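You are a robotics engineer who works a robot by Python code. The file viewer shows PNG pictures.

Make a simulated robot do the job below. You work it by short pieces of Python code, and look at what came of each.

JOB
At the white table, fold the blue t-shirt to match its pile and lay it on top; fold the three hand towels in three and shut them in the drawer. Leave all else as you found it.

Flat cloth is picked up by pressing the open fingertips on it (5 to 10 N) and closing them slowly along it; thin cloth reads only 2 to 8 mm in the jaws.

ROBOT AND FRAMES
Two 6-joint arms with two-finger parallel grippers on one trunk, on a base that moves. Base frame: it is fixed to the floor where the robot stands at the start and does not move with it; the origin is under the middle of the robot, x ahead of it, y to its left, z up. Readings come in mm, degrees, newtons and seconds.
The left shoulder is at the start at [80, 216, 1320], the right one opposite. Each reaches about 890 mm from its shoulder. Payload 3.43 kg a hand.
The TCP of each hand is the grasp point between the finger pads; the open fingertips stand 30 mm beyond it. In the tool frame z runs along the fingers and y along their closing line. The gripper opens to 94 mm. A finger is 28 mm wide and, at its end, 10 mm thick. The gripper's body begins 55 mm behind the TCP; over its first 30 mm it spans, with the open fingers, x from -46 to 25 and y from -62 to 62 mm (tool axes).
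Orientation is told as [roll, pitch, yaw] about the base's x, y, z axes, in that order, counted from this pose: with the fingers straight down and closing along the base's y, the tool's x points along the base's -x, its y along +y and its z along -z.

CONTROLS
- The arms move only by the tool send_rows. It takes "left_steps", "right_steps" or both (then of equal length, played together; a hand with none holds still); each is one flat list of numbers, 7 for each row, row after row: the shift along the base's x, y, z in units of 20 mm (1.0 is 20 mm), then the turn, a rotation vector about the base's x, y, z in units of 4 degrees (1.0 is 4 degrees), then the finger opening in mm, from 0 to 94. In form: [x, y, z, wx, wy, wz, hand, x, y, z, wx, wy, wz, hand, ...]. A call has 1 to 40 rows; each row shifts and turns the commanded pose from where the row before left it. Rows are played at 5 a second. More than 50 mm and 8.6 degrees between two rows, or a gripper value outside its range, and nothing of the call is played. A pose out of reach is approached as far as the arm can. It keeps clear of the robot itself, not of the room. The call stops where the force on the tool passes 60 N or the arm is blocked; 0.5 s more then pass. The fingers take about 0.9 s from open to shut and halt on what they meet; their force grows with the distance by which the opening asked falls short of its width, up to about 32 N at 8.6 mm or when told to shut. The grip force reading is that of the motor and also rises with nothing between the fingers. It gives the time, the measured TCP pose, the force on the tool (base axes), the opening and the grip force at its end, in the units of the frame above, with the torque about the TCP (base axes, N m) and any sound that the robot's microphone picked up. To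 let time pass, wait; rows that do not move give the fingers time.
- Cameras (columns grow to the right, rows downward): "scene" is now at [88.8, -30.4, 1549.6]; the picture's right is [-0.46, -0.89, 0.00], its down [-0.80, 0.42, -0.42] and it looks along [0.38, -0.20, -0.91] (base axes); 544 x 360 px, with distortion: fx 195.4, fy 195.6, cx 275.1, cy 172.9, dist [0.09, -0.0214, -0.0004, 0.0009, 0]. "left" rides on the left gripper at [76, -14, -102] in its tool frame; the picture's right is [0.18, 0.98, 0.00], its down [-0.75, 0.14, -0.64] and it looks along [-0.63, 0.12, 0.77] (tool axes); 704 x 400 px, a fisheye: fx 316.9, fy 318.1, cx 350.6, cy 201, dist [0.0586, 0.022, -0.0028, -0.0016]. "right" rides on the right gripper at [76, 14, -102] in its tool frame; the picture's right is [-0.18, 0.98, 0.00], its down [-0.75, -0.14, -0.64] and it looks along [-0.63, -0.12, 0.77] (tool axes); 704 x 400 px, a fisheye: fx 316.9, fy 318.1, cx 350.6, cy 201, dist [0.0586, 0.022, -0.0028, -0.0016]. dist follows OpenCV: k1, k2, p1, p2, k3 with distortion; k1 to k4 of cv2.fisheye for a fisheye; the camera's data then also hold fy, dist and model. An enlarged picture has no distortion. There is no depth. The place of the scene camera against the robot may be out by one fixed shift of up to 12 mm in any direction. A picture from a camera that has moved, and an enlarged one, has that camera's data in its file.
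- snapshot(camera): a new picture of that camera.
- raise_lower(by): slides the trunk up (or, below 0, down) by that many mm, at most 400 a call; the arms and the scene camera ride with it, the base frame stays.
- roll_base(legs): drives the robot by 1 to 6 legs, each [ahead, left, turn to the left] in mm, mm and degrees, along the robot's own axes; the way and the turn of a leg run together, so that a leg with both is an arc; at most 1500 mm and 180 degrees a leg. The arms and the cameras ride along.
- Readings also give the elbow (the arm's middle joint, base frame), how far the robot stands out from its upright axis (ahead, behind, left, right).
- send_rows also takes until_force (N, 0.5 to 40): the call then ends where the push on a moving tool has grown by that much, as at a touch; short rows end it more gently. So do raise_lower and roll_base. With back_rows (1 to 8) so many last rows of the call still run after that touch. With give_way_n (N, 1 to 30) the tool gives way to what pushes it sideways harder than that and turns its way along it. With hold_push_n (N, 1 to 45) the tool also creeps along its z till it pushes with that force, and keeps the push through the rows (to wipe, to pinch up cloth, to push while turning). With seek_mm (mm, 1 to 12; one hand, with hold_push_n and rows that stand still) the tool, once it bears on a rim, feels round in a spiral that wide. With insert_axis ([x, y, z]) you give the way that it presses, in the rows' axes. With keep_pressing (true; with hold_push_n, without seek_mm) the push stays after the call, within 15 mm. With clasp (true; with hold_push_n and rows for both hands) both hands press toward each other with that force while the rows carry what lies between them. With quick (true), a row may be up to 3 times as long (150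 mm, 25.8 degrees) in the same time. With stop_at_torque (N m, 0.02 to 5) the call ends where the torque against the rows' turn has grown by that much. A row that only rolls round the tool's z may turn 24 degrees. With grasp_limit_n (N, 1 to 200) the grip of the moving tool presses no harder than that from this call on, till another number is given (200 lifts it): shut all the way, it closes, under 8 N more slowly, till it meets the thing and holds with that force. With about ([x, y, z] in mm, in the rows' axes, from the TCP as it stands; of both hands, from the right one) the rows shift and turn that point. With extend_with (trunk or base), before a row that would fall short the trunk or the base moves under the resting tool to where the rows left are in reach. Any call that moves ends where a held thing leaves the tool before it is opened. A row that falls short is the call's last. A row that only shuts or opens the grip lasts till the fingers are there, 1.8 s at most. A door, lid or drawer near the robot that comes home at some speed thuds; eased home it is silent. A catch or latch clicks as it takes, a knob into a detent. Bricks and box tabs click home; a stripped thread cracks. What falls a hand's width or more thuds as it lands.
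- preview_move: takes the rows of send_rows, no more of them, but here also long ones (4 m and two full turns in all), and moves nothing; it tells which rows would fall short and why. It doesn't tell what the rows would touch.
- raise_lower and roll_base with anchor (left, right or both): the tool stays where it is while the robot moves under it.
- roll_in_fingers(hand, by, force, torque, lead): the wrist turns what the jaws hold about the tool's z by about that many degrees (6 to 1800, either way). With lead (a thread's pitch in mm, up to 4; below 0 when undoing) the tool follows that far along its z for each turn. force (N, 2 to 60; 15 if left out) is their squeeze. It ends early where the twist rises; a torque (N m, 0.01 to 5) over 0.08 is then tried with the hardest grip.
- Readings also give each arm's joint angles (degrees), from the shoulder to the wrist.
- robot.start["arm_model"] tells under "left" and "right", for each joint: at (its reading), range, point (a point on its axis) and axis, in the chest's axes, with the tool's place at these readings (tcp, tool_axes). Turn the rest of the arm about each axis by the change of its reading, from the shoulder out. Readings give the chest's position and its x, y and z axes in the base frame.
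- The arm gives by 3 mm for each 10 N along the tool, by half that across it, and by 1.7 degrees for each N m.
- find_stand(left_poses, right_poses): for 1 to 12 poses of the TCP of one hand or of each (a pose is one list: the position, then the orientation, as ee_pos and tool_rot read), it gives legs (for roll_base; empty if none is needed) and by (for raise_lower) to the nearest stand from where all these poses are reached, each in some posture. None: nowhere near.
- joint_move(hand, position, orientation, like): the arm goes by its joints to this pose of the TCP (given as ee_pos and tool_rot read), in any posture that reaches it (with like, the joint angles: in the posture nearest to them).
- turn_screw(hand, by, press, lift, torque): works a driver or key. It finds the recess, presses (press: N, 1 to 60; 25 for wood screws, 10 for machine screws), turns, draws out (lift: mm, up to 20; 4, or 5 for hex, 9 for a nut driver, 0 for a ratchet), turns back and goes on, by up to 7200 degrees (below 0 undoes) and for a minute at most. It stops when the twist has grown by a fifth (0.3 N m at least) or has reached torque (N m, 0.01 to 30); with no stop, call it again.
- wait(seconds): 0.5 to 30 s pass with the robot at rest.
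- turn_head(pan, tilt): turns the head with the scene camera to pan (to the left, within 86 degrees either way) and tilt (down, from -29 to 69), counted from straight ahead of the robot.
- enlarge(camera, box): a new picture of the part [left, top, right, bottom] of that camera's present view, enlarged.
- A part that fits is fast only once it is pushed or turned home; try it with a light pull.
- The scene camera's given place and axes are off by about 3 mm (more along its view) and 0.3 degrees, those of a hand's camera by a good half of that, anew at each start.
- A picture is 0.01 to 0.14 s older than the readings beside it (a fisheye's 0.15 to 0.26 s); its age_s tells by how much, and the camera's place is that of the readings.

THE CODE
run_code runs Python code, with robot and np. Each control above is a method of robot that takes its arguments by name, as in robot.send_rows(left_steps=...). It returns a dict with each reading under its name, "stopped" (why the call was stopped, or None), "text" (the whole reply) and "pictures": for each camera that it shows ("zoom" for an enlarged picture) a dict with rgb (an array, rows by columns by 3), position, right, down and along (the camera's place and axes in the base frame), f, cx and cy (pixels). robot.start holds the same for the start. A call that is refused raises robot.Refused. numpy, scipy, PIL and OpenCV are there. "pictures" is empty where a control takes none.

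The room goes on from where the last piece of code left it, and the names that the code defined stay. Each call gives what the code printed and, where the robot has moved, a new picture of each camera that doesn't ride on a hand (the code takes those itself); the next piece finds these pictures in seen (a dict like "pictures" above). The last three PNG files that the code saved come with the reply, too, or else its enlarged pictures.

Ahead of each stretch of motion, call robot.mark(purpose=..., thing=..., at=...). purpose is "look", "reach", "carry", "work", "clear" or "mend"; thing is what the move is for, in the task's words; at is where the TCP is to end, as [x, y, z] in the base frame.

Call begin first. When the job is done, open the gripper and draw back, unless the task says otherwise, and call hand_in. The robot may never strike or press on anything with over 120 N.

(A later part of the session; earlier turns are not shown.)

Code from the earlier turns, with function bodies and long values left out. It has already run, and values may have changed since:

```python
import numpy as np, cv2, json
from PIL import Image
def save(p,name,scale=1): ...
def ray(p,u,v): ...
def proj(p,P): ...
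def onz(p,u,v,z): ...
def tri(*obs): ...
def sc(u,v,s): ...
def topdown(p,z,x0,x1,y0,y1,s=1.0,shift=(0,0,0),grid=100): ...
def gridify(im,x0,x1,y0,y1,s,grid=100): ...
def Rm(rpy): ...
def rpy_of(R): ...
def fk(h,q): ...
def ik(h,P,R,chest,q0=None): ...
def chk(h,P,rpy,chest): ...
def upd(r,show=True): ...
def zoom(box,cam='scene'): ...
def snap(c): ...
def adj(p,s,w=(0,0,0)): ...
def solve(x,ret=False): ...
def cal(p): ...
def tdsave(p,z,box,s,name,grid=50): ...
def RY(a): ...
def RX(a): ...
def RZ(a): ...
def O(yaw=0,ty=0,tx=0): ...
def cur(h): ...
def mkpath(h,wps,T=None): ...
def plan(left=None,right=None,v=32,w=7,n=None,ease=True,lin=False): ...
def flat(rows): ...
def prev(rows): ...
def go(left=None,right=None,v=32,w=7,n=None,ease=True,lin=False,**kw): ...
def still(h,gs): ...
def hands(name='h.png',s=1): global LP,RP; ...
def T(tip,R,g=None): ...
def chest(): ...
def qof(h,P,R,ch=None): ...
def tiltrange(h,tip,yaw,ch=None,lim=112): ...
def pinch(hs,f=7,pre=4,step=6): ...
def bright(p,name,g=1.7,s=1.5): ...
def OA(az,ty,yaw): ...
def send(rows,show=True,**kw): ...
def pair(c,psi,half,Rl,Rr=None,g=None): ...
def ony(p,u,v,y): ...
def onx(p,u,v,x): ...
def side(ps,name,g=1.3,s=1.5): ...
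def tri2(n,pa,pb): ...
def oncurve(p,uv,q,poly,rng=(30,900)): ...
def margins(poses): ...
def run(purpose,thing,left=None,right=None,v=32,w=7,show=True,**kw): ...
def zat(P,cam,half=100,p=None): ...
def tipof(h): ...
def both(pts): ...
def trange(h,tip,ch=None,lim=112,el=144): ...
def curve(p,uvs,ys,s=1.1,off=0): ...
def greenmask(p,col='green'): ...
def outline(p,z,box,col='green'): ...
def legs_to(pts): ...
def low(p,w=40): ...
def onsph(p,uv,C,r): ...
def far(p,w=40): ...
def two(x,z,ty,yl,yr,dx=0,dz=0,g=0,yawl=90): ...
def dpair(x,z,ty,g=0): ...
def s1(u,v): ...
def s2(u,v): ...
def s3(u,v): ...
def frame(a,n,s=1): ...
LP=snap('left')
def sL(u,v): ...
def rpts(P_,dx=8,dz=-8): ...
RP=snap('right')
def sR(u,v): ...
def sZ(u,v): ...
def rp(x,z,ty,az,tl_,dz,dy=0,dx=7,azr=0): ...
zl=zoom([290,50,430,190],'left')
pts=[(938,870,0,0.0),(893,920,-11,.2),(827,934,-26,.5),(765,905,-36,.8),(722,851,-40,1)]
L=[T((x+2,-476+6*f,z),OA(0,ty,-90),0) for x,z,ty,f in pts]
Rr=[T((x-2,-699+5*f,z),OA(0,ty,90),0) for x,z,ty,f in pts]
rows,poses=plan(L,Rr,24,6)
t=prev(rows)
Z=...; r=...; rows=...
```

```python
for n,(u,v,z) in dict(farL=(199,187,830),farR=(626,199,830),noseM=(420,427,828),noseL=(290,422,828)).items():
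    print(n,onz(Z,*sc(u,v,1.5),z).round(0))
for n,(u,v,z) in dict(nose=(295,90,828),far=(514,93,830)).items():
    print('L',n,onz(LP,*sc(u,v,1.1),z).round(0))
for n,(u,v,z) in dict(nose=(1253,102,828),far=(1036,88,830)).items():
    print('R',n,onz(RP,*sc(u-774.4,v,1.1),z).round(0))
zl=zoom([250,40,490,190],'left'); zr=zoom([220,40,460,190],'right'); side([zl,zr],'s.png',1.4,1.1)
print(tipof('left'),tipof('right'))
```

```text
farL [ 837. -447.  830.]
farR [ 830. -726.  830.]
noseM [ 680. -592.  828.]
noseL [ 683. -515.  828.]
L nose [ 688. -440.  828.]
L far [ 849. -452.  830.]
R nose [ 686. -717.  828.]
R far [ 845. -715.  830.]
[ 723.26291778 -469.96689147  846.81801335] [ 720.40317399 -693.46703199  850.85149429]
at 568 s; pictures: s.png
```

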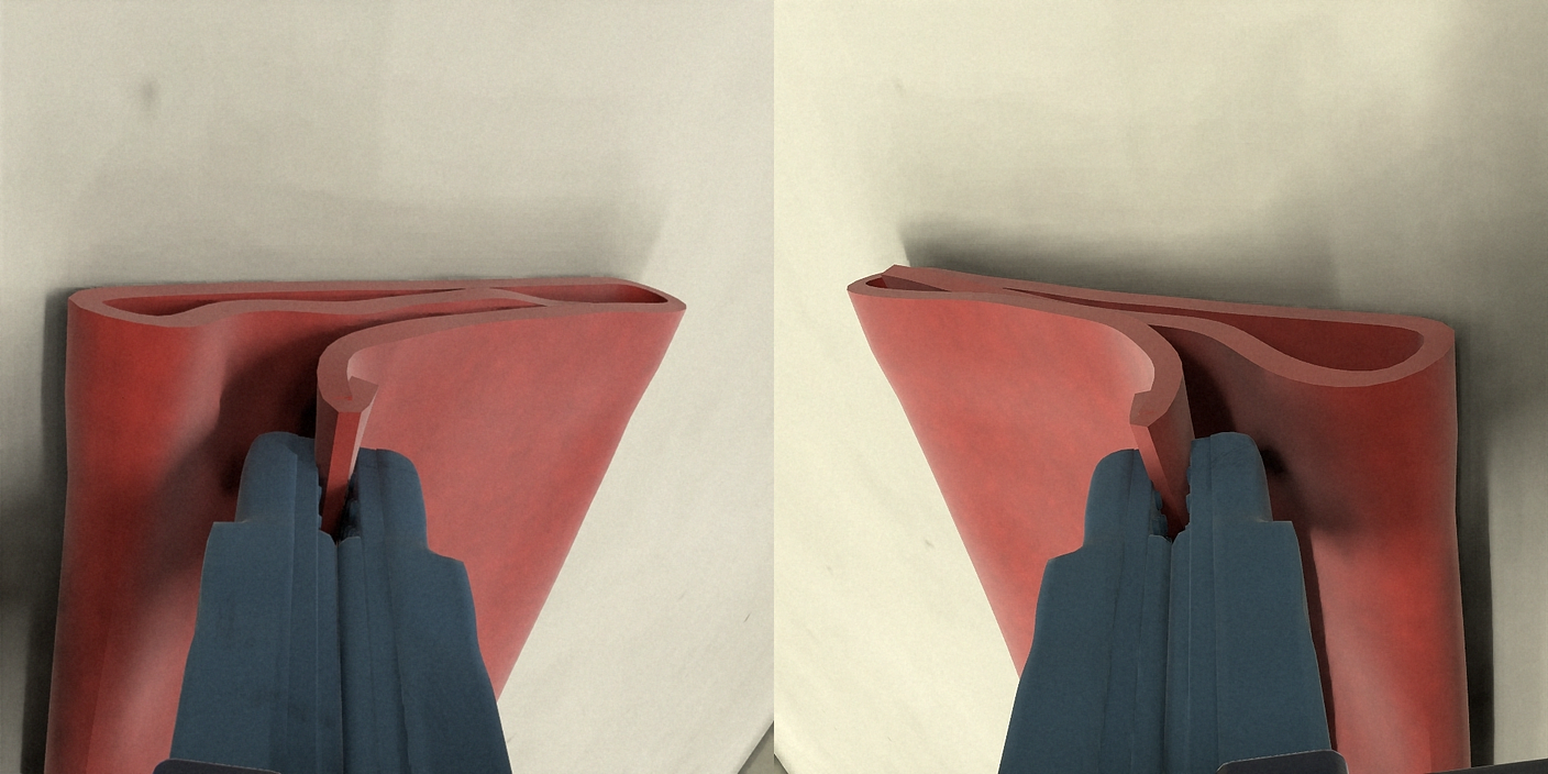

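```python
yc=-581.5
L=[T((724,-470,856),OA(0,-38,-90),26),T((699,-472,853),OA(0,-24,-90),30),T((706,yc+85,862),OA(0,-7,-90),58)]
Rr=[T((721,-693.5,856),OA(0,-38,90),26),T((696,-691.5,853),OA(0,-24,90),30),T((705,yc-85,862),OA(0,-7,90),58)]
r1,p1=plan(L[:1],Rr[:1],n=2,ease=False)
rows,poses=plan(L,Rr,10,5); t=prev(rows); margins(poses)
for h in rows:
    p,r_=poses[h]; print(h); print(np.c_[p+30*r_.as_matrix()[:,:,2],np.r_[0,rows[h][:,6]]].round(0))
```

```text
9 rows: every row is in reach
left min [ -36.  -30.  122.  -24. -104.  -63.] max [-28. -12. 127.  -3. -63. -49.] err 0.0 at 8 elbow z 1020
right min [ -38.  -29.  122.  -26. -104.  -62.] max [-29. -12. 127.  -4. -65. -47.] err 0.0 at 2 elbow z 1020
left
[[ 723. -470.  847.    0.]
 [ 724. -470.  853.   12.]
 [ 722. -470.  856.   27.]
 [ 712. -471.  854.   28.]
 [ 702. -471.  853.   29.]
 [ 698. -473.  853.   34.]
 [ 698. -478.  854.   42.]
 [ 700. -486.  858.   49.]
 [ 704. -493.  860.   55.]
 [ 706. -496.  862.   58.]]
right
[[ 720. -693.  851.    0.]
 [ 721. -694.  854.   12.]
 [ 719. -693.  856.   27.]
 [ 709. -693.  854.   28.]
 [ 699. -692.  853.   29.]
 [ 695. -690.  853.   34.]
 [ 695. -685.  854.   42.]
 [ 698. -677.  858.   49.]
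 [ 702. -670.  860.   55.]
 [ 705. -666.  862.   58.]]
at 568 s; pictures: scene
```

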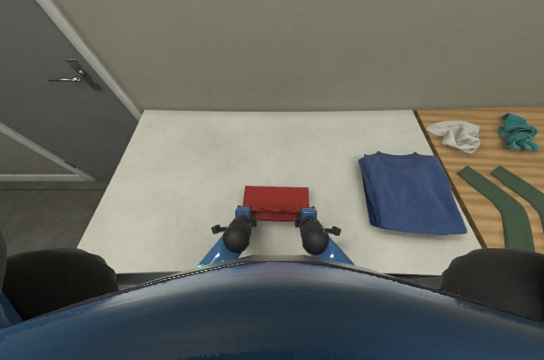

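```python
for h in rows:
    a=rows[h].copy(); a[0,6]=26; a[1,6]=27
    rows[h]=np.r_[a[:2],[[0,0,0,0,0,0,27]],a[2:]]
robot.mark(purpose='clear',thing='red hand towel',at=[float(x) for x in poses['left'][0][-1]])
r=send(rows)
Z=zat((780,-585,825),'scene',60); save(Z,'z.png',1.5)
hands(s=1.1)
zl=zoom([230,20,510,200],'left'); zr=zoom([200,20,480,200],'right'); side([zl,zr],'s.png',1.4,1.1)
```

```text
t 570.3 stop=None base [356.5, -589.4, -0.0] chest z 1382
  left [702.2, -495.7, 892.7] [7.1, 0.1, -89.9] F[-0.7, 0.4, 2.3] w 58.0 g 0.0
  right [701.9, -666.6, 891.7] [-7.3, 0.1, 90.3] F[-3.2, 1.2, 0.5] w 58.4 g 0.0 
  >> left joints allow a turn about the tool's z of: [110.0, -230.0] right joints allow a turn about the tool's z of: [230.0, -110.0]
at 570 s; pictures: scene, z.png, h.png, s.png
```

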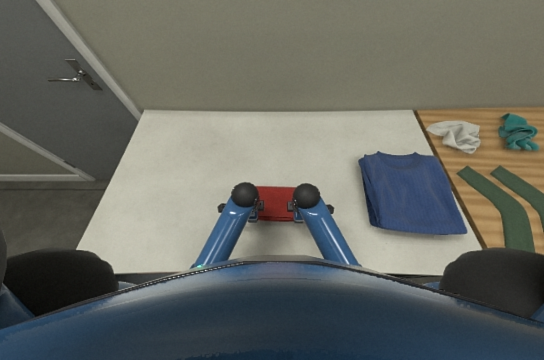

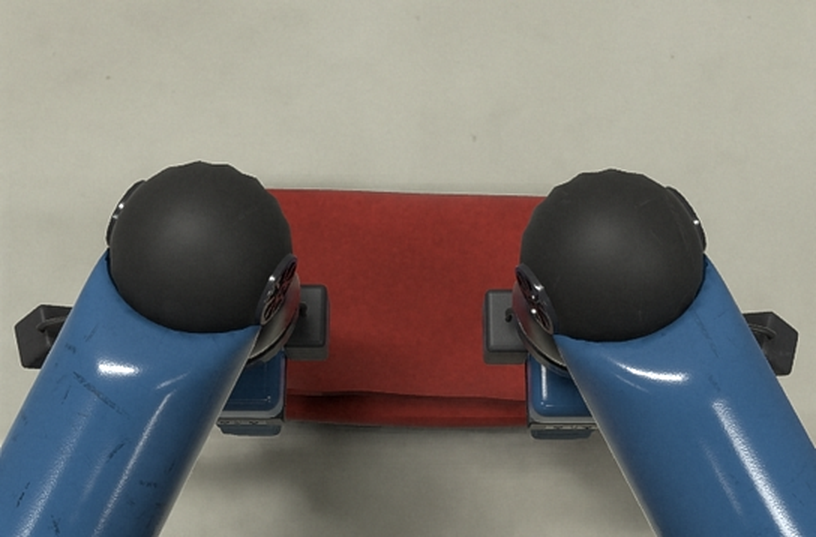

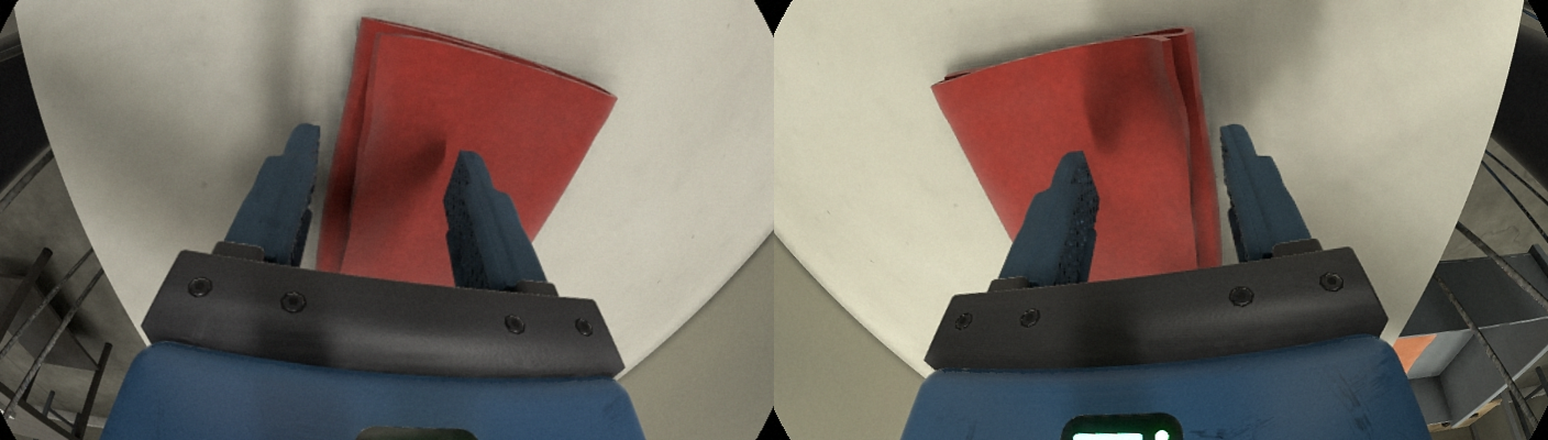

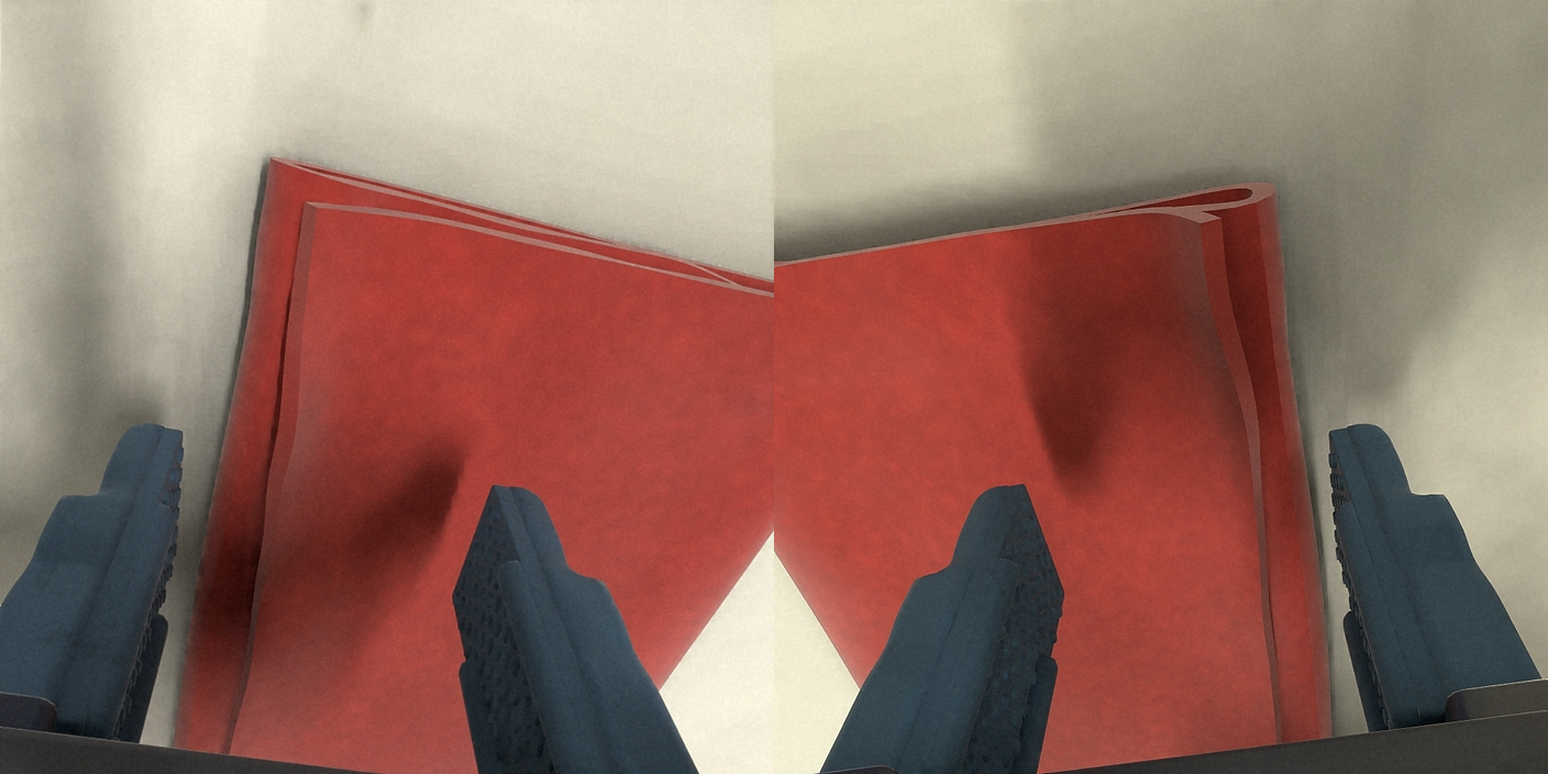

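```python
for n,(u,v,z) in dict(c=(362,17,828),n1=(345,110,828),n2=(328,190,828),n3=(317,265,828),e=(378,35,838),far=(617,97,830)).items():
    print('L',n,onz(LP,*sc(u,v,1.1),z).round(0))
for n,(u,v,z) in dict(c=(1194,29,828),n1=(1203,110,828),n2=(1215,190,828),n3=(1220,260,828),e=(1168,38,838),far=(932,86,830)).items():
    print('R',n,onz(RP,*sc(u-774.4,v,1.1),z).round(0))
```

```text
L c [ 689. -442.  828.]
L n1 [ 688. -488.  828.]
L n2 [ 684. -538.  828.]
L n3 [ 681. -602.  828.]
L e [ 697. -447.  838.]
L far [ 843. -450.  830.]
R c [ 686. -715.  828.]
R n1 [ 687. -675.  828.]
R n2 [ 686. -626.  828.]
R n3 [ 687. -568.  828.]
R e [ 697. -714.  838.]
R far [ 835. -718.  830.]
at 570 s; pictures: none, as the robot has not moved
```

```python
yc=-580.5
r=run('reach','red hand towel',[T((709.5,yc+85,830),OA(0,-9,-90),58)],[T((708.5,yc-85,831),OA(0,-9,90),58)],14,6)
r=pinch(['left','right'],7,pre=3,step=8)
hands(s=1.1)
zl=zoom([230,20,510,200],'left'); zr=zoom([200,20,480,200],'right'); side([zl,zr],'s.png',1.4,1.1)
print(tipof('left'),tipof('right'))
```

```text
4 rows: every row is in reach
t 571.4 stop=None base [356.5, -589.4, -0.0] chest z 1382
  left [704.1, -496.6, 859.2] [9.1, 0.1, -89.9] F[-1.2, 0.4, 2.5] w 58.0 g 0.1
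  right [702.7, -665.6, 860.4] [-9.0, -0.3, 89.7] F[-2.1, 2.6, 3.6] w 58.4 g 0.1 
  >> left joints allow a turn about the tool's z of: [110.0, -230.0] right joints allow a turn about the tool's z of: [230.0, -110.0]
t 575.7 stop=None base [356.6, -589.4, -0.0] chest z 1382
  left [705.7, -497.4, 858.4] [9.5, -0.4, -89.7] F[-0.2, -0.6, 8.7] w 10.4 g 30.8
  right [704.0, -665.3, 858.7] [-9.5, -0.2, 89.9] F[-0.9, 1.4, 9.5] w 12.4 g 32.1 
  >> left joints allow a turn about the tool's z of: [110.0, -230.0] right joints allow a turn about the tool's z of: [230.0, -110.0]
[ 710.65244187 -497.58063716  828.81215301] [ 708.9516009  -665.20535865  829.11161222]
at 576 s; pictures: scene, h.png, s.png
```

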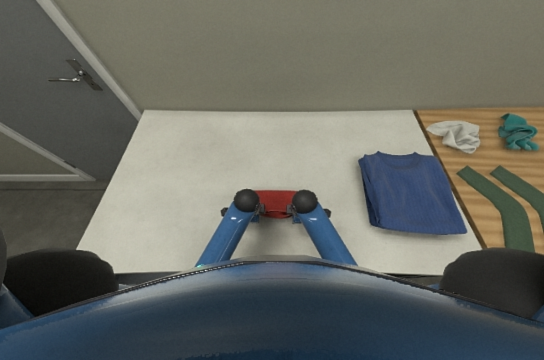

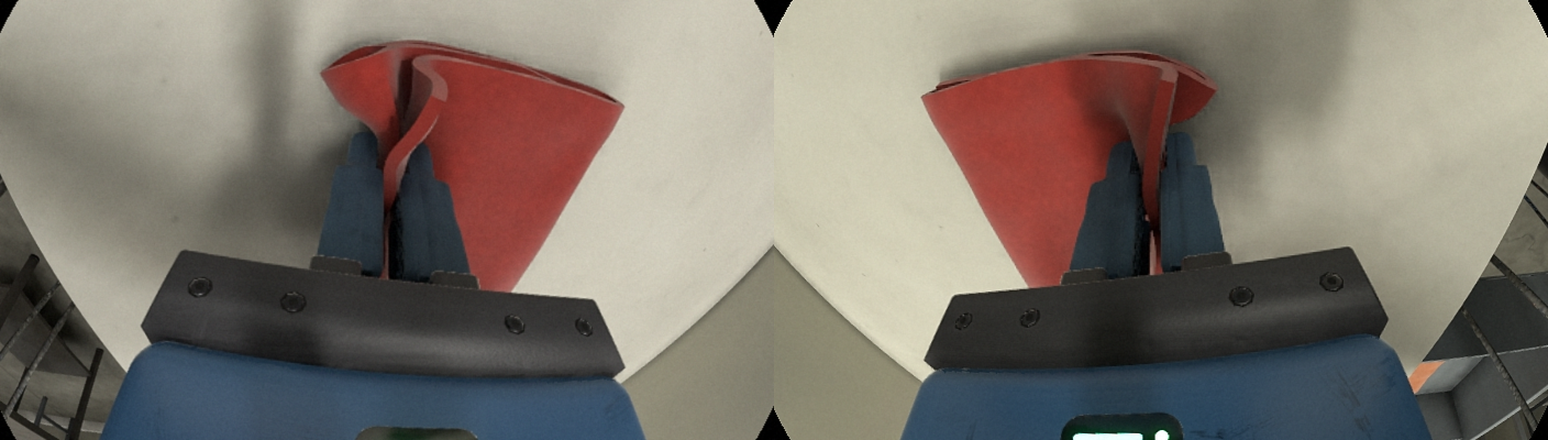

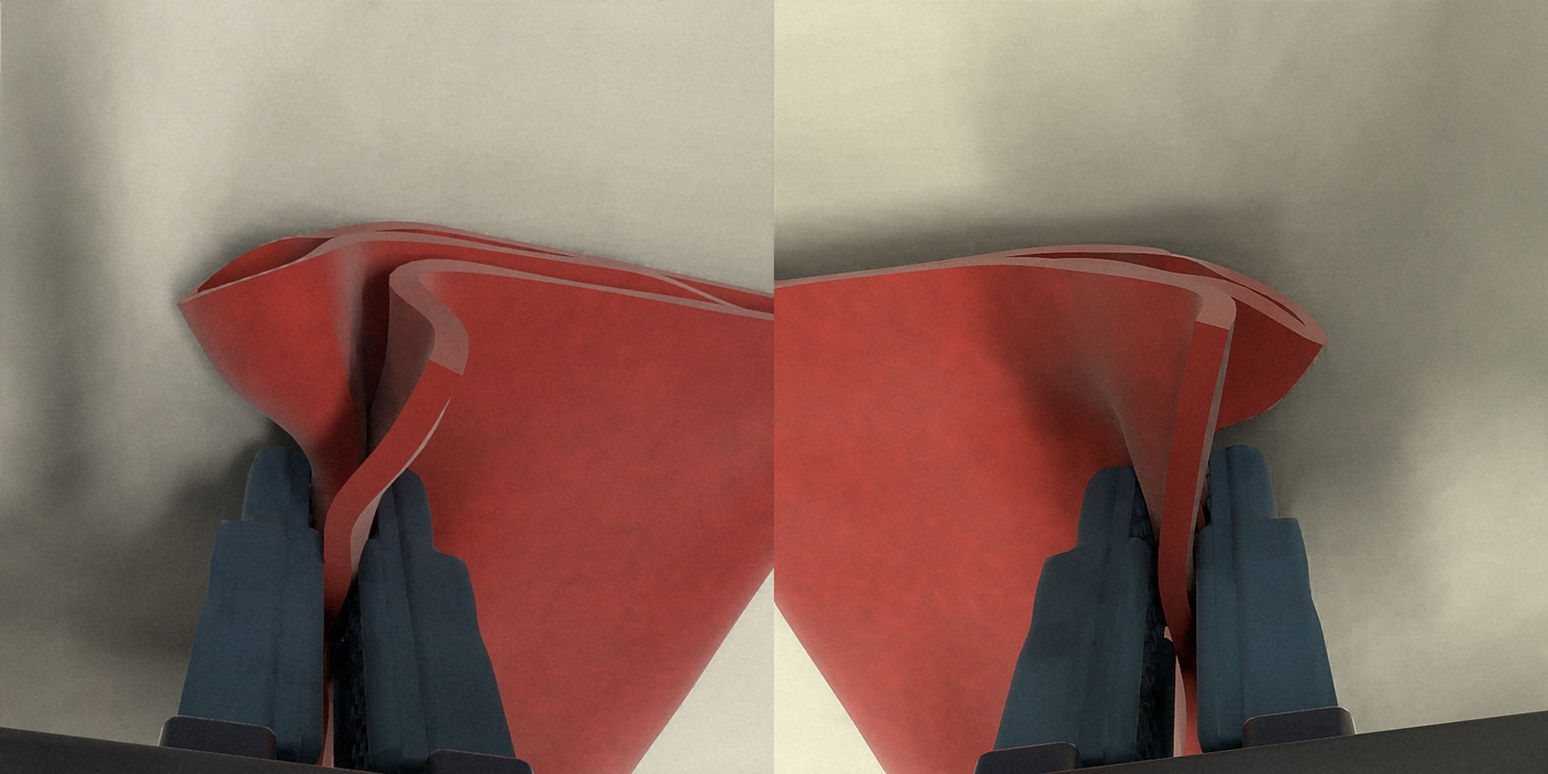

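```python
pts=[(722,885,-15),(752,935,-22),(781,975,-28)]
L=[T((x,yc+84,z),OA(0,ty,-90),0) for x,z,ty in pts]
Rr=[T((x,yc-85,z),OA(0,ty,90),0) for x,z,ty in pts]
r=run('carry','red hand towel',L,Rr,22,6)
Z=zat((780,-585,900),'scene',70); save(Z,'z.png',1.5)
hands(s=1.1)
```

```text
9 rows: every row is in reach
t 578.0 stop=None base [356.5, -589.4, -0.0] chest z 1382
  left [767.4, -495.9, 998.4] [27.1, 0.2, -90.1] F[-0.6, -1.2, 1.3] w 9.6 g 28.4
  right [767.1, -665.8, 998.6] [-27.1, -0.1, 89.7] F[-2.5, 4.6, -0.4] w 11.6 g 29.1 
  >> left joints allow a turn about the tool's z of: [100.0, -240.0] right joints allow a turn about the tool's z of: [230.0, -100.0]
at 579 s; pictures: scene, z.png, h.png
```

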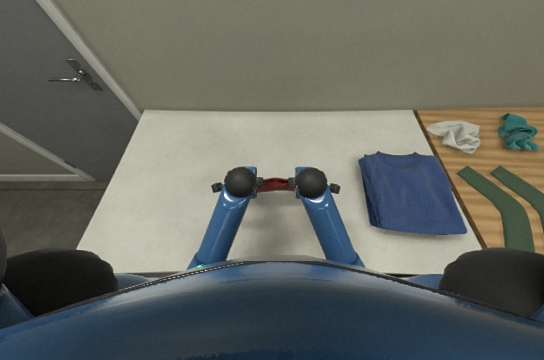

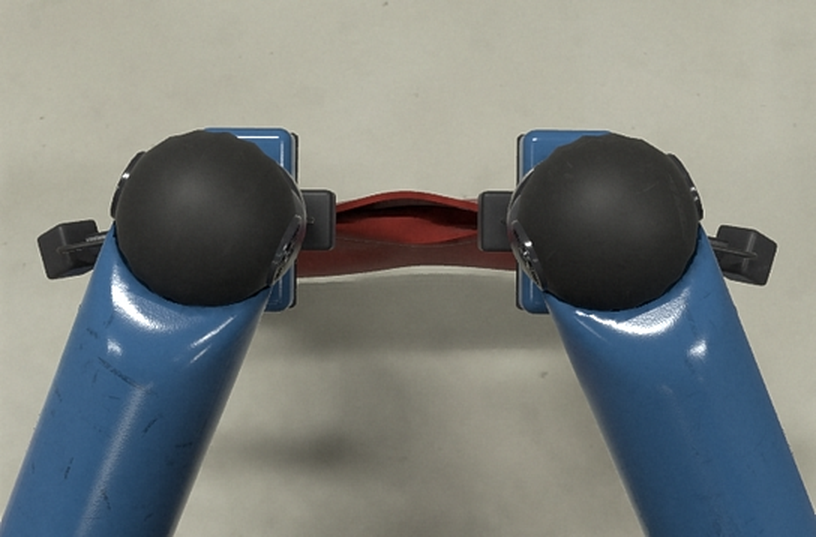

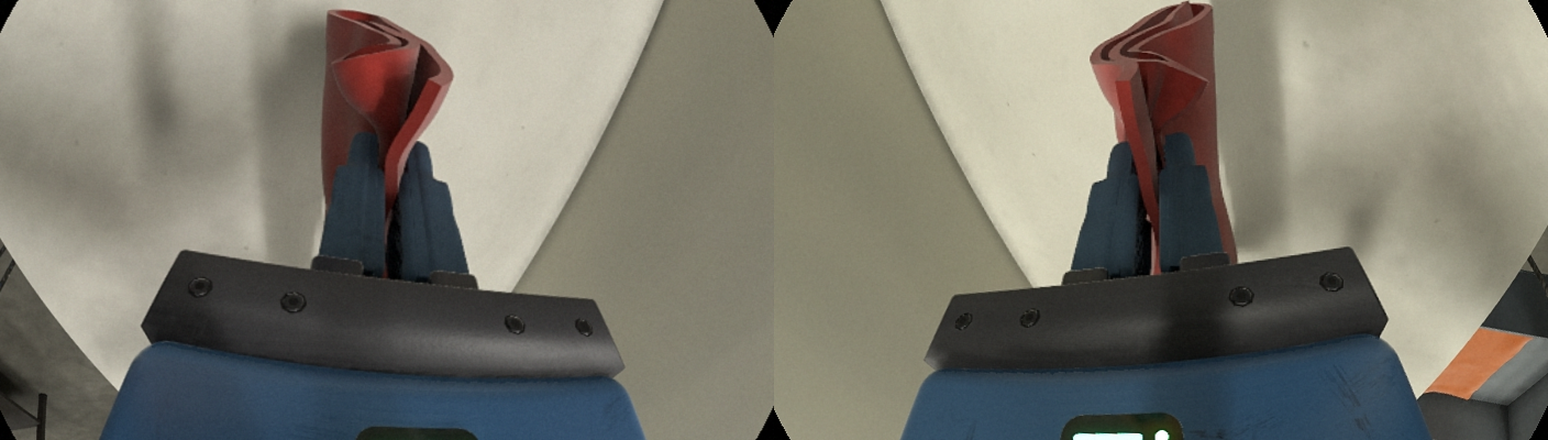

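```python
robot.mark(purpose='carry',thing='red hand towel',at=[321.,-58.,998.])
r=robot.roll_base(legs=legs_to([(-50,-585,0),(-90,-148,0)])); upd(r,True)
Z=zat((370,-148,720),'scene',70); save(Z,'z.png',1.5)
hands(s=1.1); print(tipof('left'),tipof('right'))
```

```text
t 585.1 stop=None base [-92.3, -145.1, 0.4] chest z 1382
  left [316.1, -57.8, 998.3] [27.3, 0.3, -90.2] F[-0.6, -1.8, 1.1] w 9.6 g 28.4
  right [316.3, -227.5, 997.9] [-27.1, -0.2, 89.7] F[-2.8, 5.5, 2.2] w 11.6 g 29.2
[329.85989004 -57.70844739 971.64184845] [ 329.96664799 -227.4783351   971.19377857]
at 585 s; pictures: scene, z.png, h.png
```

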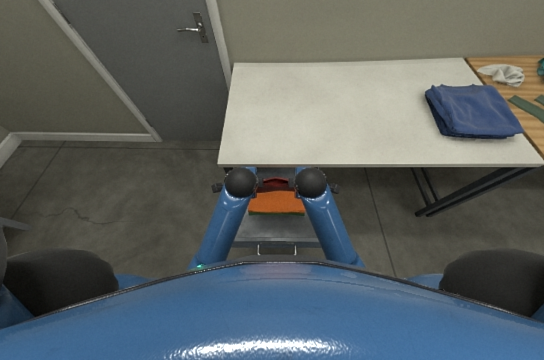

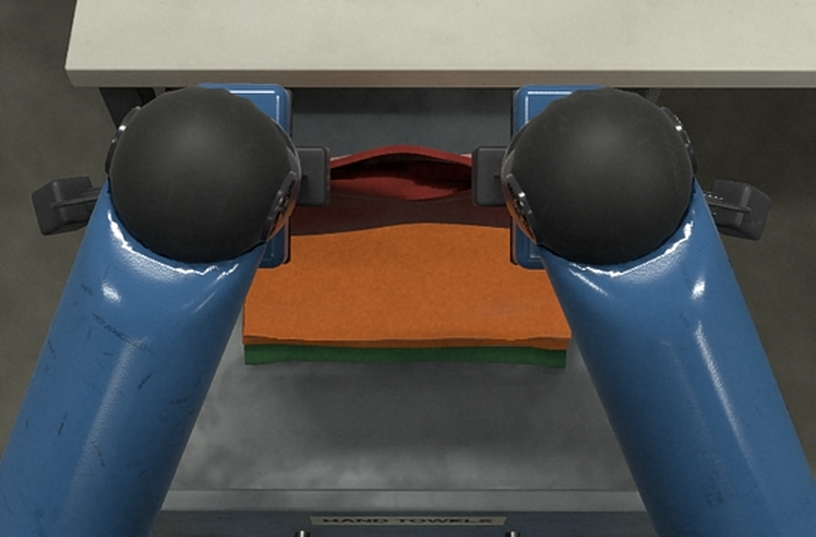

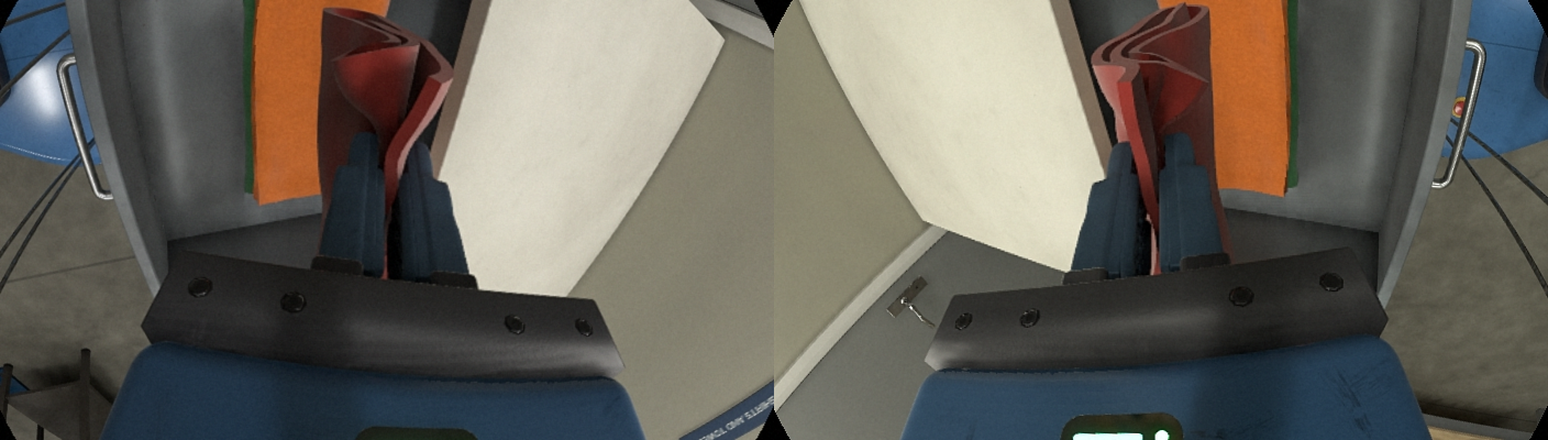

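```python
for n,(u,v,z) in dict(oL=(244,342,690),oR=(571,347,690),gL=(246,362,670),gR=(565,365,670)).items():
    print(n,onz(Z,*sc(u,v,1.5),z).round(0))
# right near corner of orange: scene + left cam ; left near corner: scene + right cam
print('oR',tri((Z,*sc(571,347,1.5)),(LP,*sc(260,205,1.1))))
print('oL',tri((Z,*sc(244,342,1.5)),(RP,*sc(1285-774.4,196,1.1))))
# bottom corners of hanging packet at the known side planes
ycn=(tipof('left')[1]+tipof('right')[1])/2; print(ycn)
print('bottom L',ony(LP,*sc(324,11,1.1),ycn+134).round(0),'bottom R',ony(RP,*sc(1210-774.4,10,1.1),ycn-137).round(0))
print('bottom far R from LP',ony(LP,*sc(320,250,1.1),ycn-137).round(0))
```

```text
oL [317. -11. 690.]
oR [ 314. -286.  690.]
gL [306. -11. 670.]
gR [ 305. -283.  670.]
oR (array([ 314.9, -285.7,  697.4]), [3.2, 3.2])
oL (array([317.8, -10.7, 699.3]), [4.0, 4.0])
-142.59339124559887
bottom L [328.  -9. 875.] bottom R [ 318. -280.  920.]
bottom far R from LP [ 368. -280.  809.]
at 585 s; pictures: none, as the robot has not moved
```

```python
yD=-149
pts=[(400,906,-28),(452,824,-30),(441,786,-32),(402,747,-28),(364,718,-15)]
L=[T((x+.5,yD+84.8,z),OA(0,ty,-90),0) for x,z,ty in pts]
Rr=[T((x-.5,yD-84.8,z),OA(0,ty,90),0) for x,z,ty in pts]
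r=run('carry','red hand towel',L,Rr,22,6)
Z=zat((370,-148,720),'scene',60); save(Z,'z.png',1.5)
hands(s=1.1); print(tipof('left'),tipof('right'))
```

```text
17 rows: every row is in reach
t 589.3 stop=None base [-92.3, -144.9, 0.4] chest z 1382
  left [356.6, -63.2, 746.9] [15.1, -0.2, -90.0] F[-1.0, -1.6, 2.4] w 9.6 g 28.6
  right [355.3, -232.6, 747.3] [-15.4, 0.0, 90.1] F[-1.6, 3.8, 2.6] w 11.2 g 28.5 
  >> left joints allow a turn about the tool's z of: [100.0, -230.0] right joints allow a turn about the tool's z of: [230.0, -100.0]
[364.41513526 -63.30110385 717.93599753] [ 363.26667139 -232.58609552  718.37713787]
at 589 s; pictures: scene, z.png, h.png
```

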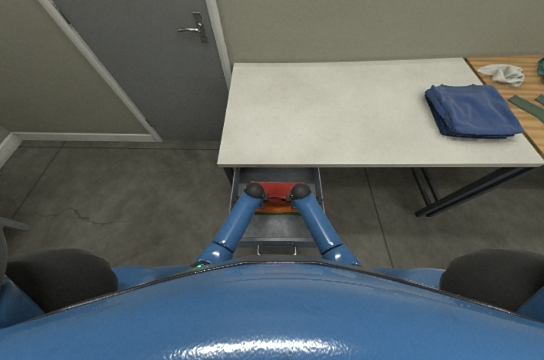

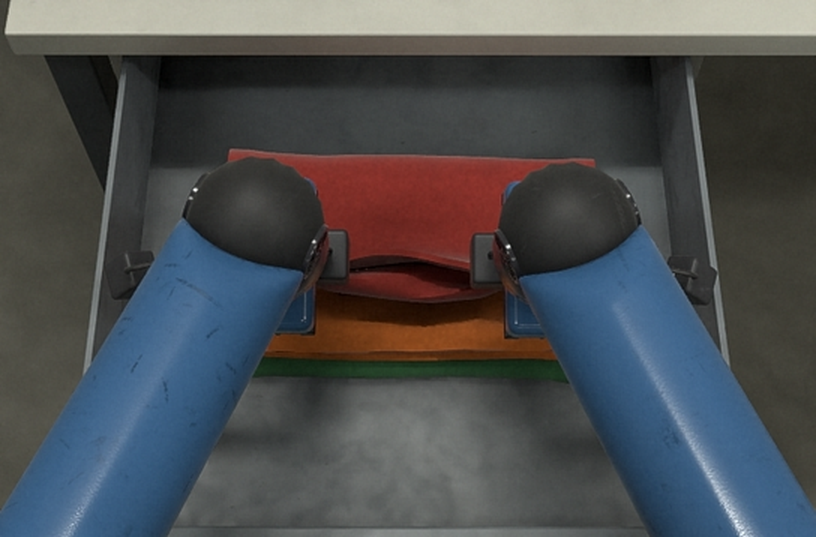

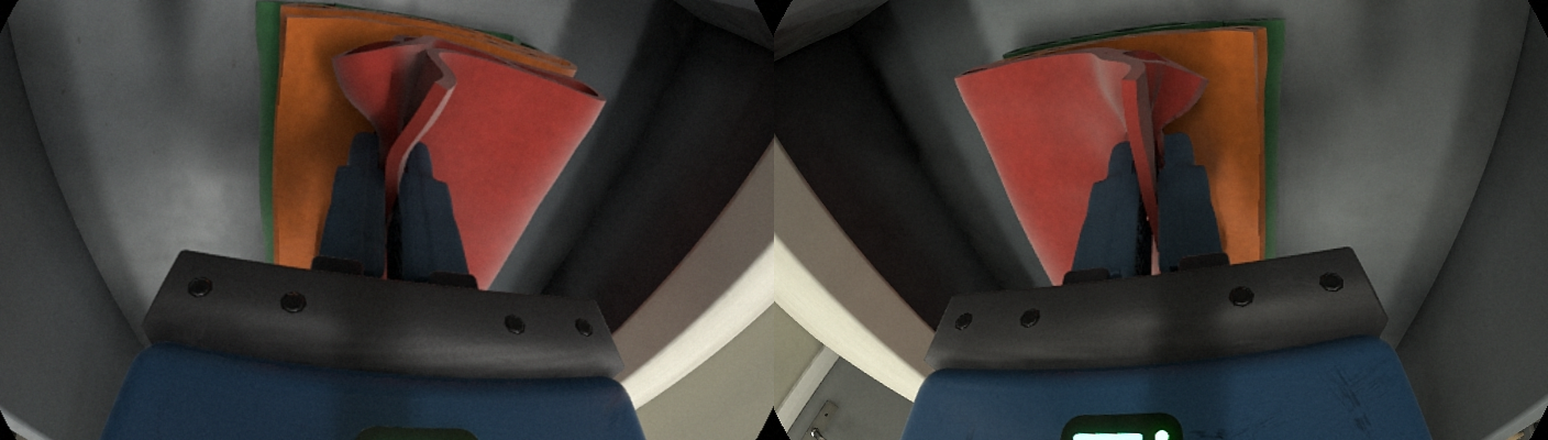

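```python
print('rL',tri((Z,*sc(229,150,1.5)),(LP,*sc(605,100,1.1))))
print('rR',tri((Z,*sc(594,160,1.5)),(RP,*sc(956-774.4,78,1.1))))
for n,(u,v,z) in dict(rL=(229,150,703),rR=(594,160,703)).items(): print(n,onz(Z,*sc(u,v,1.5),z).round(0))
print('oFarL',onz(LP,*sc(577,68,1.1),690).round(0),'oNearL',onz(LP,*sc(280,5,1.1),694).round(0),'oNearR',onz(RP,*sc(1267-774.4,28,1.1),694).round(0),'gFarR',onz(RP,*sc(1003-774.4,55,1.1),672).round(0))
```

```text
rL (array([461.4, -14.9, 730.4]), [0.2, 0.2])
rR (array([ 460. , -287.9,  717.4]), [1.4, 1.4])
rL [476. -11. 703.]
rR [ 468. -291.  703.]
oFarL [478. -11. 690.] oNearL [317.  -6. 694.] oNearR [ 316. -281.  694.] gFarR [ 465. -285.  672.]
at 589 s; pictures: none, as the robot has not moved
```

```python
def dp(x,z,ty,g,dy=0): return T((x+.5,yD+84.8+dy,z),OA(0,ty,-90),g),T((x-.5,yD-84.8-dy,z),OA(0,ty,90),g)
L,Rr=both([dp(345,716,-13,48)])
ra,pa=plan(L,Rr,n=3,ease=False)
L2,R2=both([dp(345,716,-13,48),dp(318,719,-12,48),dp(306,757,-16,48),dp(300,850,-28,48,25)])
rb,pb=plan(L2,R2,20,6); prev(rb); margins(pb)
for h in rb:
    p,r_=pb[h]; print(h); print(np.c_[p+30*r_.as_matrix()[:,:,2],np.r_[0,rb[h][:,6]]].round(0))
```

```text
11 rows: every row is in reach
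left min [-29. -20.  85. -13. -77. -65.] max [-23.  -1. 122.  -5. -70. -60.] err 0.0 at 9 elbow z 1018
right min [-28. -20.  85. -13. -77. -66.] max [-22.  -2. 122.  -5. -70. -61.] err 0.0 at 9 elbow z 1018
left
[[364. -63. 718.   0.]
 [355. -64. 717.  25.]
 [334. -64. 716.  48.]
 [318. -64. 720.  48.]
 [311. -64. 735.  48.]
 [307. -64. 756.  48.]
 [304. -63. 775.  48.]
 [302. -60. 793.  48.]
 [301. -55. 811.  48.]
 [300. -48. 830.  48.]
 [300. -42. 843.  48.]
 [301. -39. 850.  48.]]
right
[[ 363. -233.  718.    0.]
 [ 354. -233.  717.   25.]
 [ 333. -234.  716.   48.]
 [ 317. -234.  720.   48.]
 [ 310. -234.  735.   48.]
 [ 306. -234.  756.   48.]
 [ 303. -235.  775.   48.]
 [ 301. -238.  793.   48.]
 [ 300. -243.  811.   48.]
 [ 299. -250.  830.   48.]
 [ 299. -256.  843.   48.]
 [ 300. -259.  850.   48.]]
at 589 s; pictures: scene
```

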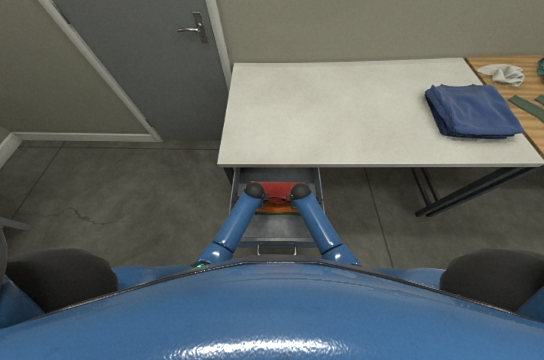

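```python
robot.mark(purpose='clear',thing='red hand towel',at=[287.,-40.,870.])
for h in ra: ra[h][:,6]=[32,44,48]
r=send(ra,show=False)
L2,R2=both([dp(318,719,-12,48),dp(306,757,-16,48),dp(300,840,-28,48,22)])
r=run('clear','red hand towel',L2,R2,17,6)
Z=zat((390,-148,710),'scene',50); save(Z,'z.png',1.5)
hands(s=1.1); print(tipof('left'),tipof('right'))
```

```text
11 rows: every row is in reach
t 593.2 stop=None base [-92.4, -144.9, 0.4] chest z 1382
  left [286.8, -42.0, 866.8] [28.0, -0.3, -90.2] F[-0.5, -0.4, 1.3] w 48.4 g 0.1
  right [285.7, -256.5, 866.4] [-28.0, 0.0, 89.8] F[-1.7, 2.8, 1.1] w 47.6 g 0.1 
  >> left joints allow a turn about the tool's z of: [110.0, -230.0] right joints allow a turn about the tool's z of: [230.0, -110.0]
[300.88357695 -42.18785445 840.31193531] [ 299.78406108 -256.54916285  839.91157221]
at 593 s; pictures: scene, z.png, h.png
```

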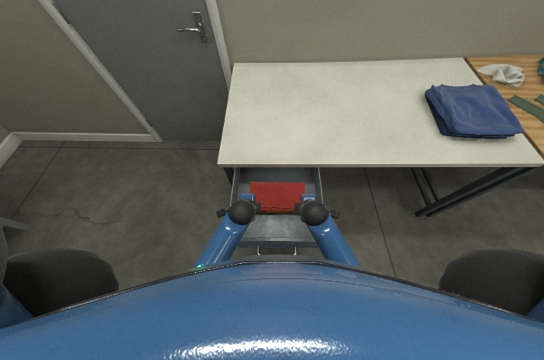

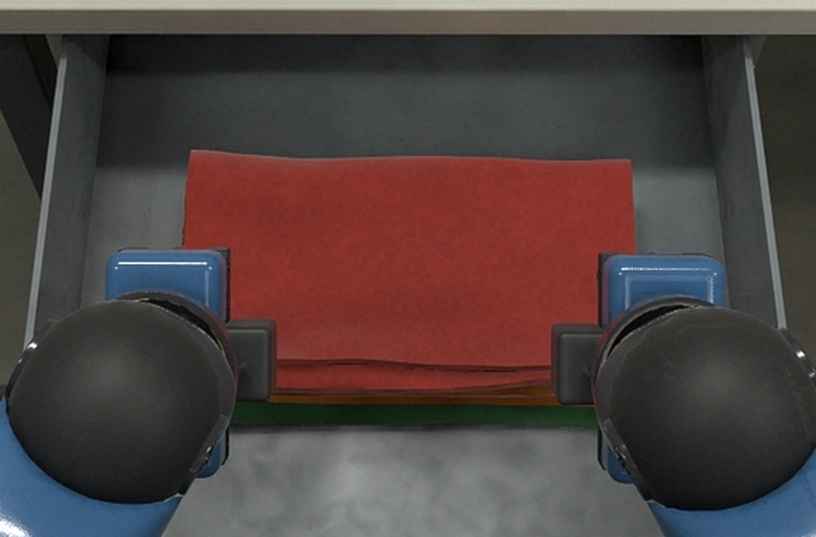

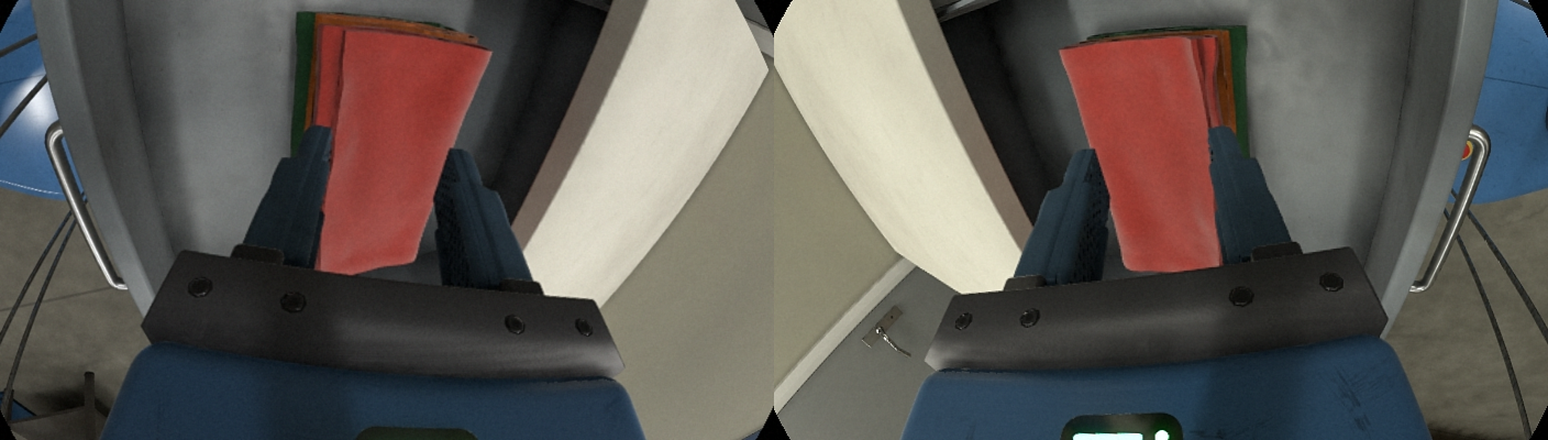

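```python
zl=zoom([250,0,470,150],'left'); zr=zoom([240,0,460,150],'right'); side([zl,zr],'s.png',1.5,1.1)
print('rL',tri((Z,*sc(191,151,1.5)),(LP,*sc(492,50,1.1)),(RP,*sc(1123-774.4,267,1.1))))
print('rR',tri((Z,*sc(631,160,1.5)),(RP,*sc(1060-774.4,50,1.1)),(LP,*sc(414,262,1.1))))
for y in (-100,-60,-20,15):
  for ty in (-30,-42):
    L=[T((215,(y-42)/2,838),OA(0,(ty-28)/2,-90),20),T((146,y,815),OA(0,ty,-90),0),T((146,y,755),OA(0,ty,-90),0),T((330,y,755),OA(0,ty,-90),0),T((512,y,755),OA(0,-45,-90),0)]
    rows,poses=plan(L,None,32,7); print(y,ty,end=' '); prev(rows)
```

```text
rL (array([463.6, -14.1, 727.9]), [2.3, 2.0, 3.8])
rR (array([ 459. , -287. ,  721.1]), [0.8, 0.8, 0.1])
-100 -30 20 rows: left hand would fall short: row 5, 6 (row 5: the arm would meet the robot's body; short by 27.0 mm and 0.0 degrees; another posture of the arm reaches the last pose; with extend_with the robot looks for a place from which the rows are in reach)
-100 -42 21 rows: left hand would fall short: row 5, 6, 7 (row 5: the arm would meet the robot's body; short by 39.0 mm and 3.0 degrees; another posture of the arm reaches the last pose; with extend_with the robot looks for a place from which the rows are in reach)
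-60 -30 20 rows: left hand would fall short: row 5, 6 (row 5: the arm would meet the robot's body; short by 16.0 mm and 0.0 degrees; another posture of the arm reaches the last pose; with extend_with the robot looks for a place from which the rows are in reach)
-60 -42 20 rows: left hand would fall short: row 5, 6 (row 5: the arm would meet the robot's body; short by 37.0 mm and 3.0 degrees; another posture of the arm reaches the last pose; with extend_with the robot looks for a place from which the rows are in reach)
-20 -30 20 rows: left hand would fall short: row 6 (row 6: the arm would meet the robot's body; short by 14.0 mm and 0.0 degrees; another posture of the arm reaches the last pose; with extend_with the robot looks for a place from which the rows are in reach)
-20 -42 20 rows: left hand would fall short: row 5, 6 (row 5: the arm would meet the robot's body; short by 27.0 mm and 2.0 degrees; another posture of the arm reaches the last pose; with extend_with the robot looks for a place from which the rows are in reach)
15 -30 20 rows: every row is in reach
15 -42 21 rows: every row is in reach
at 593 s; pictures: scene, s.png
```

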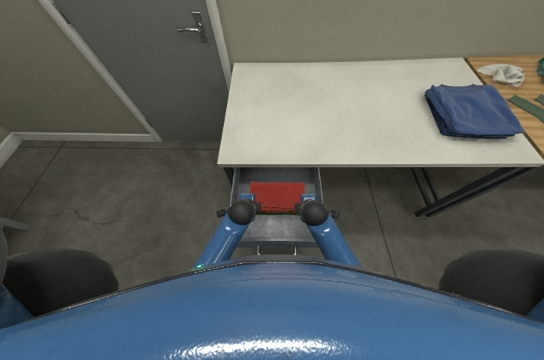

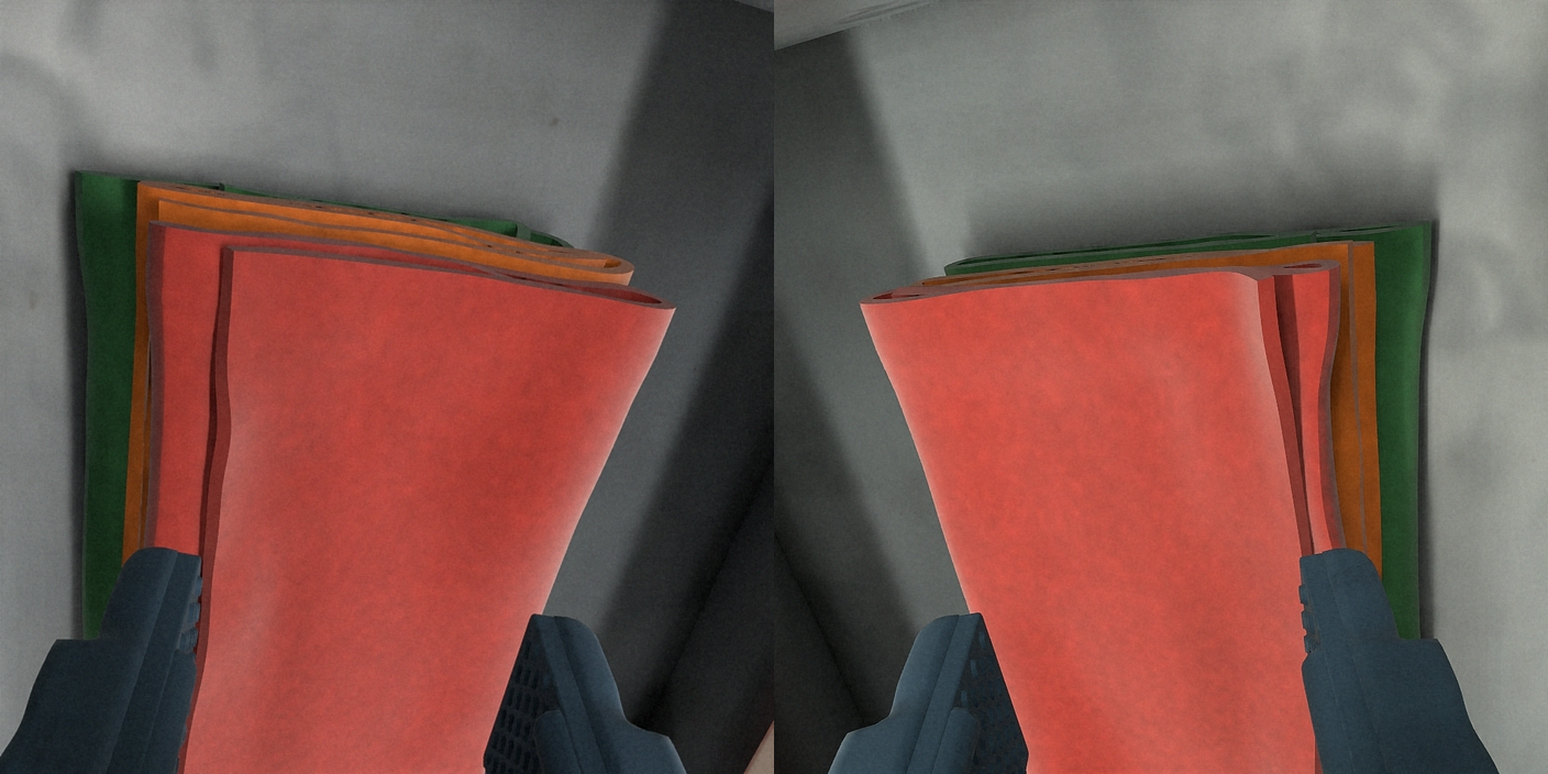

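```python
Z=zat((170,-100,750),'scene',60); 
im=Z['rgb'].copy()
import cv2
for P in [(163,63,782),(163,-148,782),(178,-148,782),(163,10,742),(125,-72,708),(125,-225,708)]:
    u,v=proj(Z,np.array(P,float)); cv2.circle(im,(int(round(u)),int(round(v))),2,(255,255,0),-1)
Image.fromarray(im).resize((1088,716),Image.LANCZOS).save('z.png')
im=LP['rgb'].copy()
for P in [(163,63,782),(163,0,782),(163,-148,782),(163,-300,782),(178,0,782),(178,-148,782),(178,-300,782),(125,-80,708),(125,-215,708)]:
    u,v=proj(LP,np.array(P,float)); cv2.circle(im,(int(round(u)),int(round(v))),2,(255,255,0),-1)
Image.fromarray(im).resize((1408,800),Image.LANCZOS).save('h.png')
for y in (0,10,20):
    L=[T((215,y-8,836),OA(0,-30,-90),20),T((146,y,812),OA(0,-32,-90),0),T((141,y,748),OA(0,-34,-90),0),T((330,y,744),OA(0,-42,-90),0),T((512,y,742),OA(0,-50,-90),0)]
    rows,poses=plan(L,None,22,7); print(y,end=' '); prev(rows); margins(poses)
```

```text
0 29 rows: left hand would fall short: row 10, 11 (row 10: the arm would meet the robot's body; short by 24.0 mm and 1.0 degrees; another posture of the arm reaches the last pose; with extend_with the robot looks for a place from which the rows are in reach)
left min [-71. -45.  69. -38. -74. -64.] max [-11.   4. 128. -13. -25.  -3.] err 0.0 at 3 elbow z 1018
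10 29 rows: every row is in reach
left min [-69. -46.  69. -38. -74. -67.] max [-10.   3. 129. -13. -24.  -5.] err 0.0 at 2 elbow z 1018
20 30 rows: every row is in reach
left min [-65. -48.  70. -38. -74. -71.] max [ -8.   3. 129. -13. -24.  -7.] err 0.0 at 2 elbow z 1018
at 593 s; pictures: scene, z.png, h.png
```

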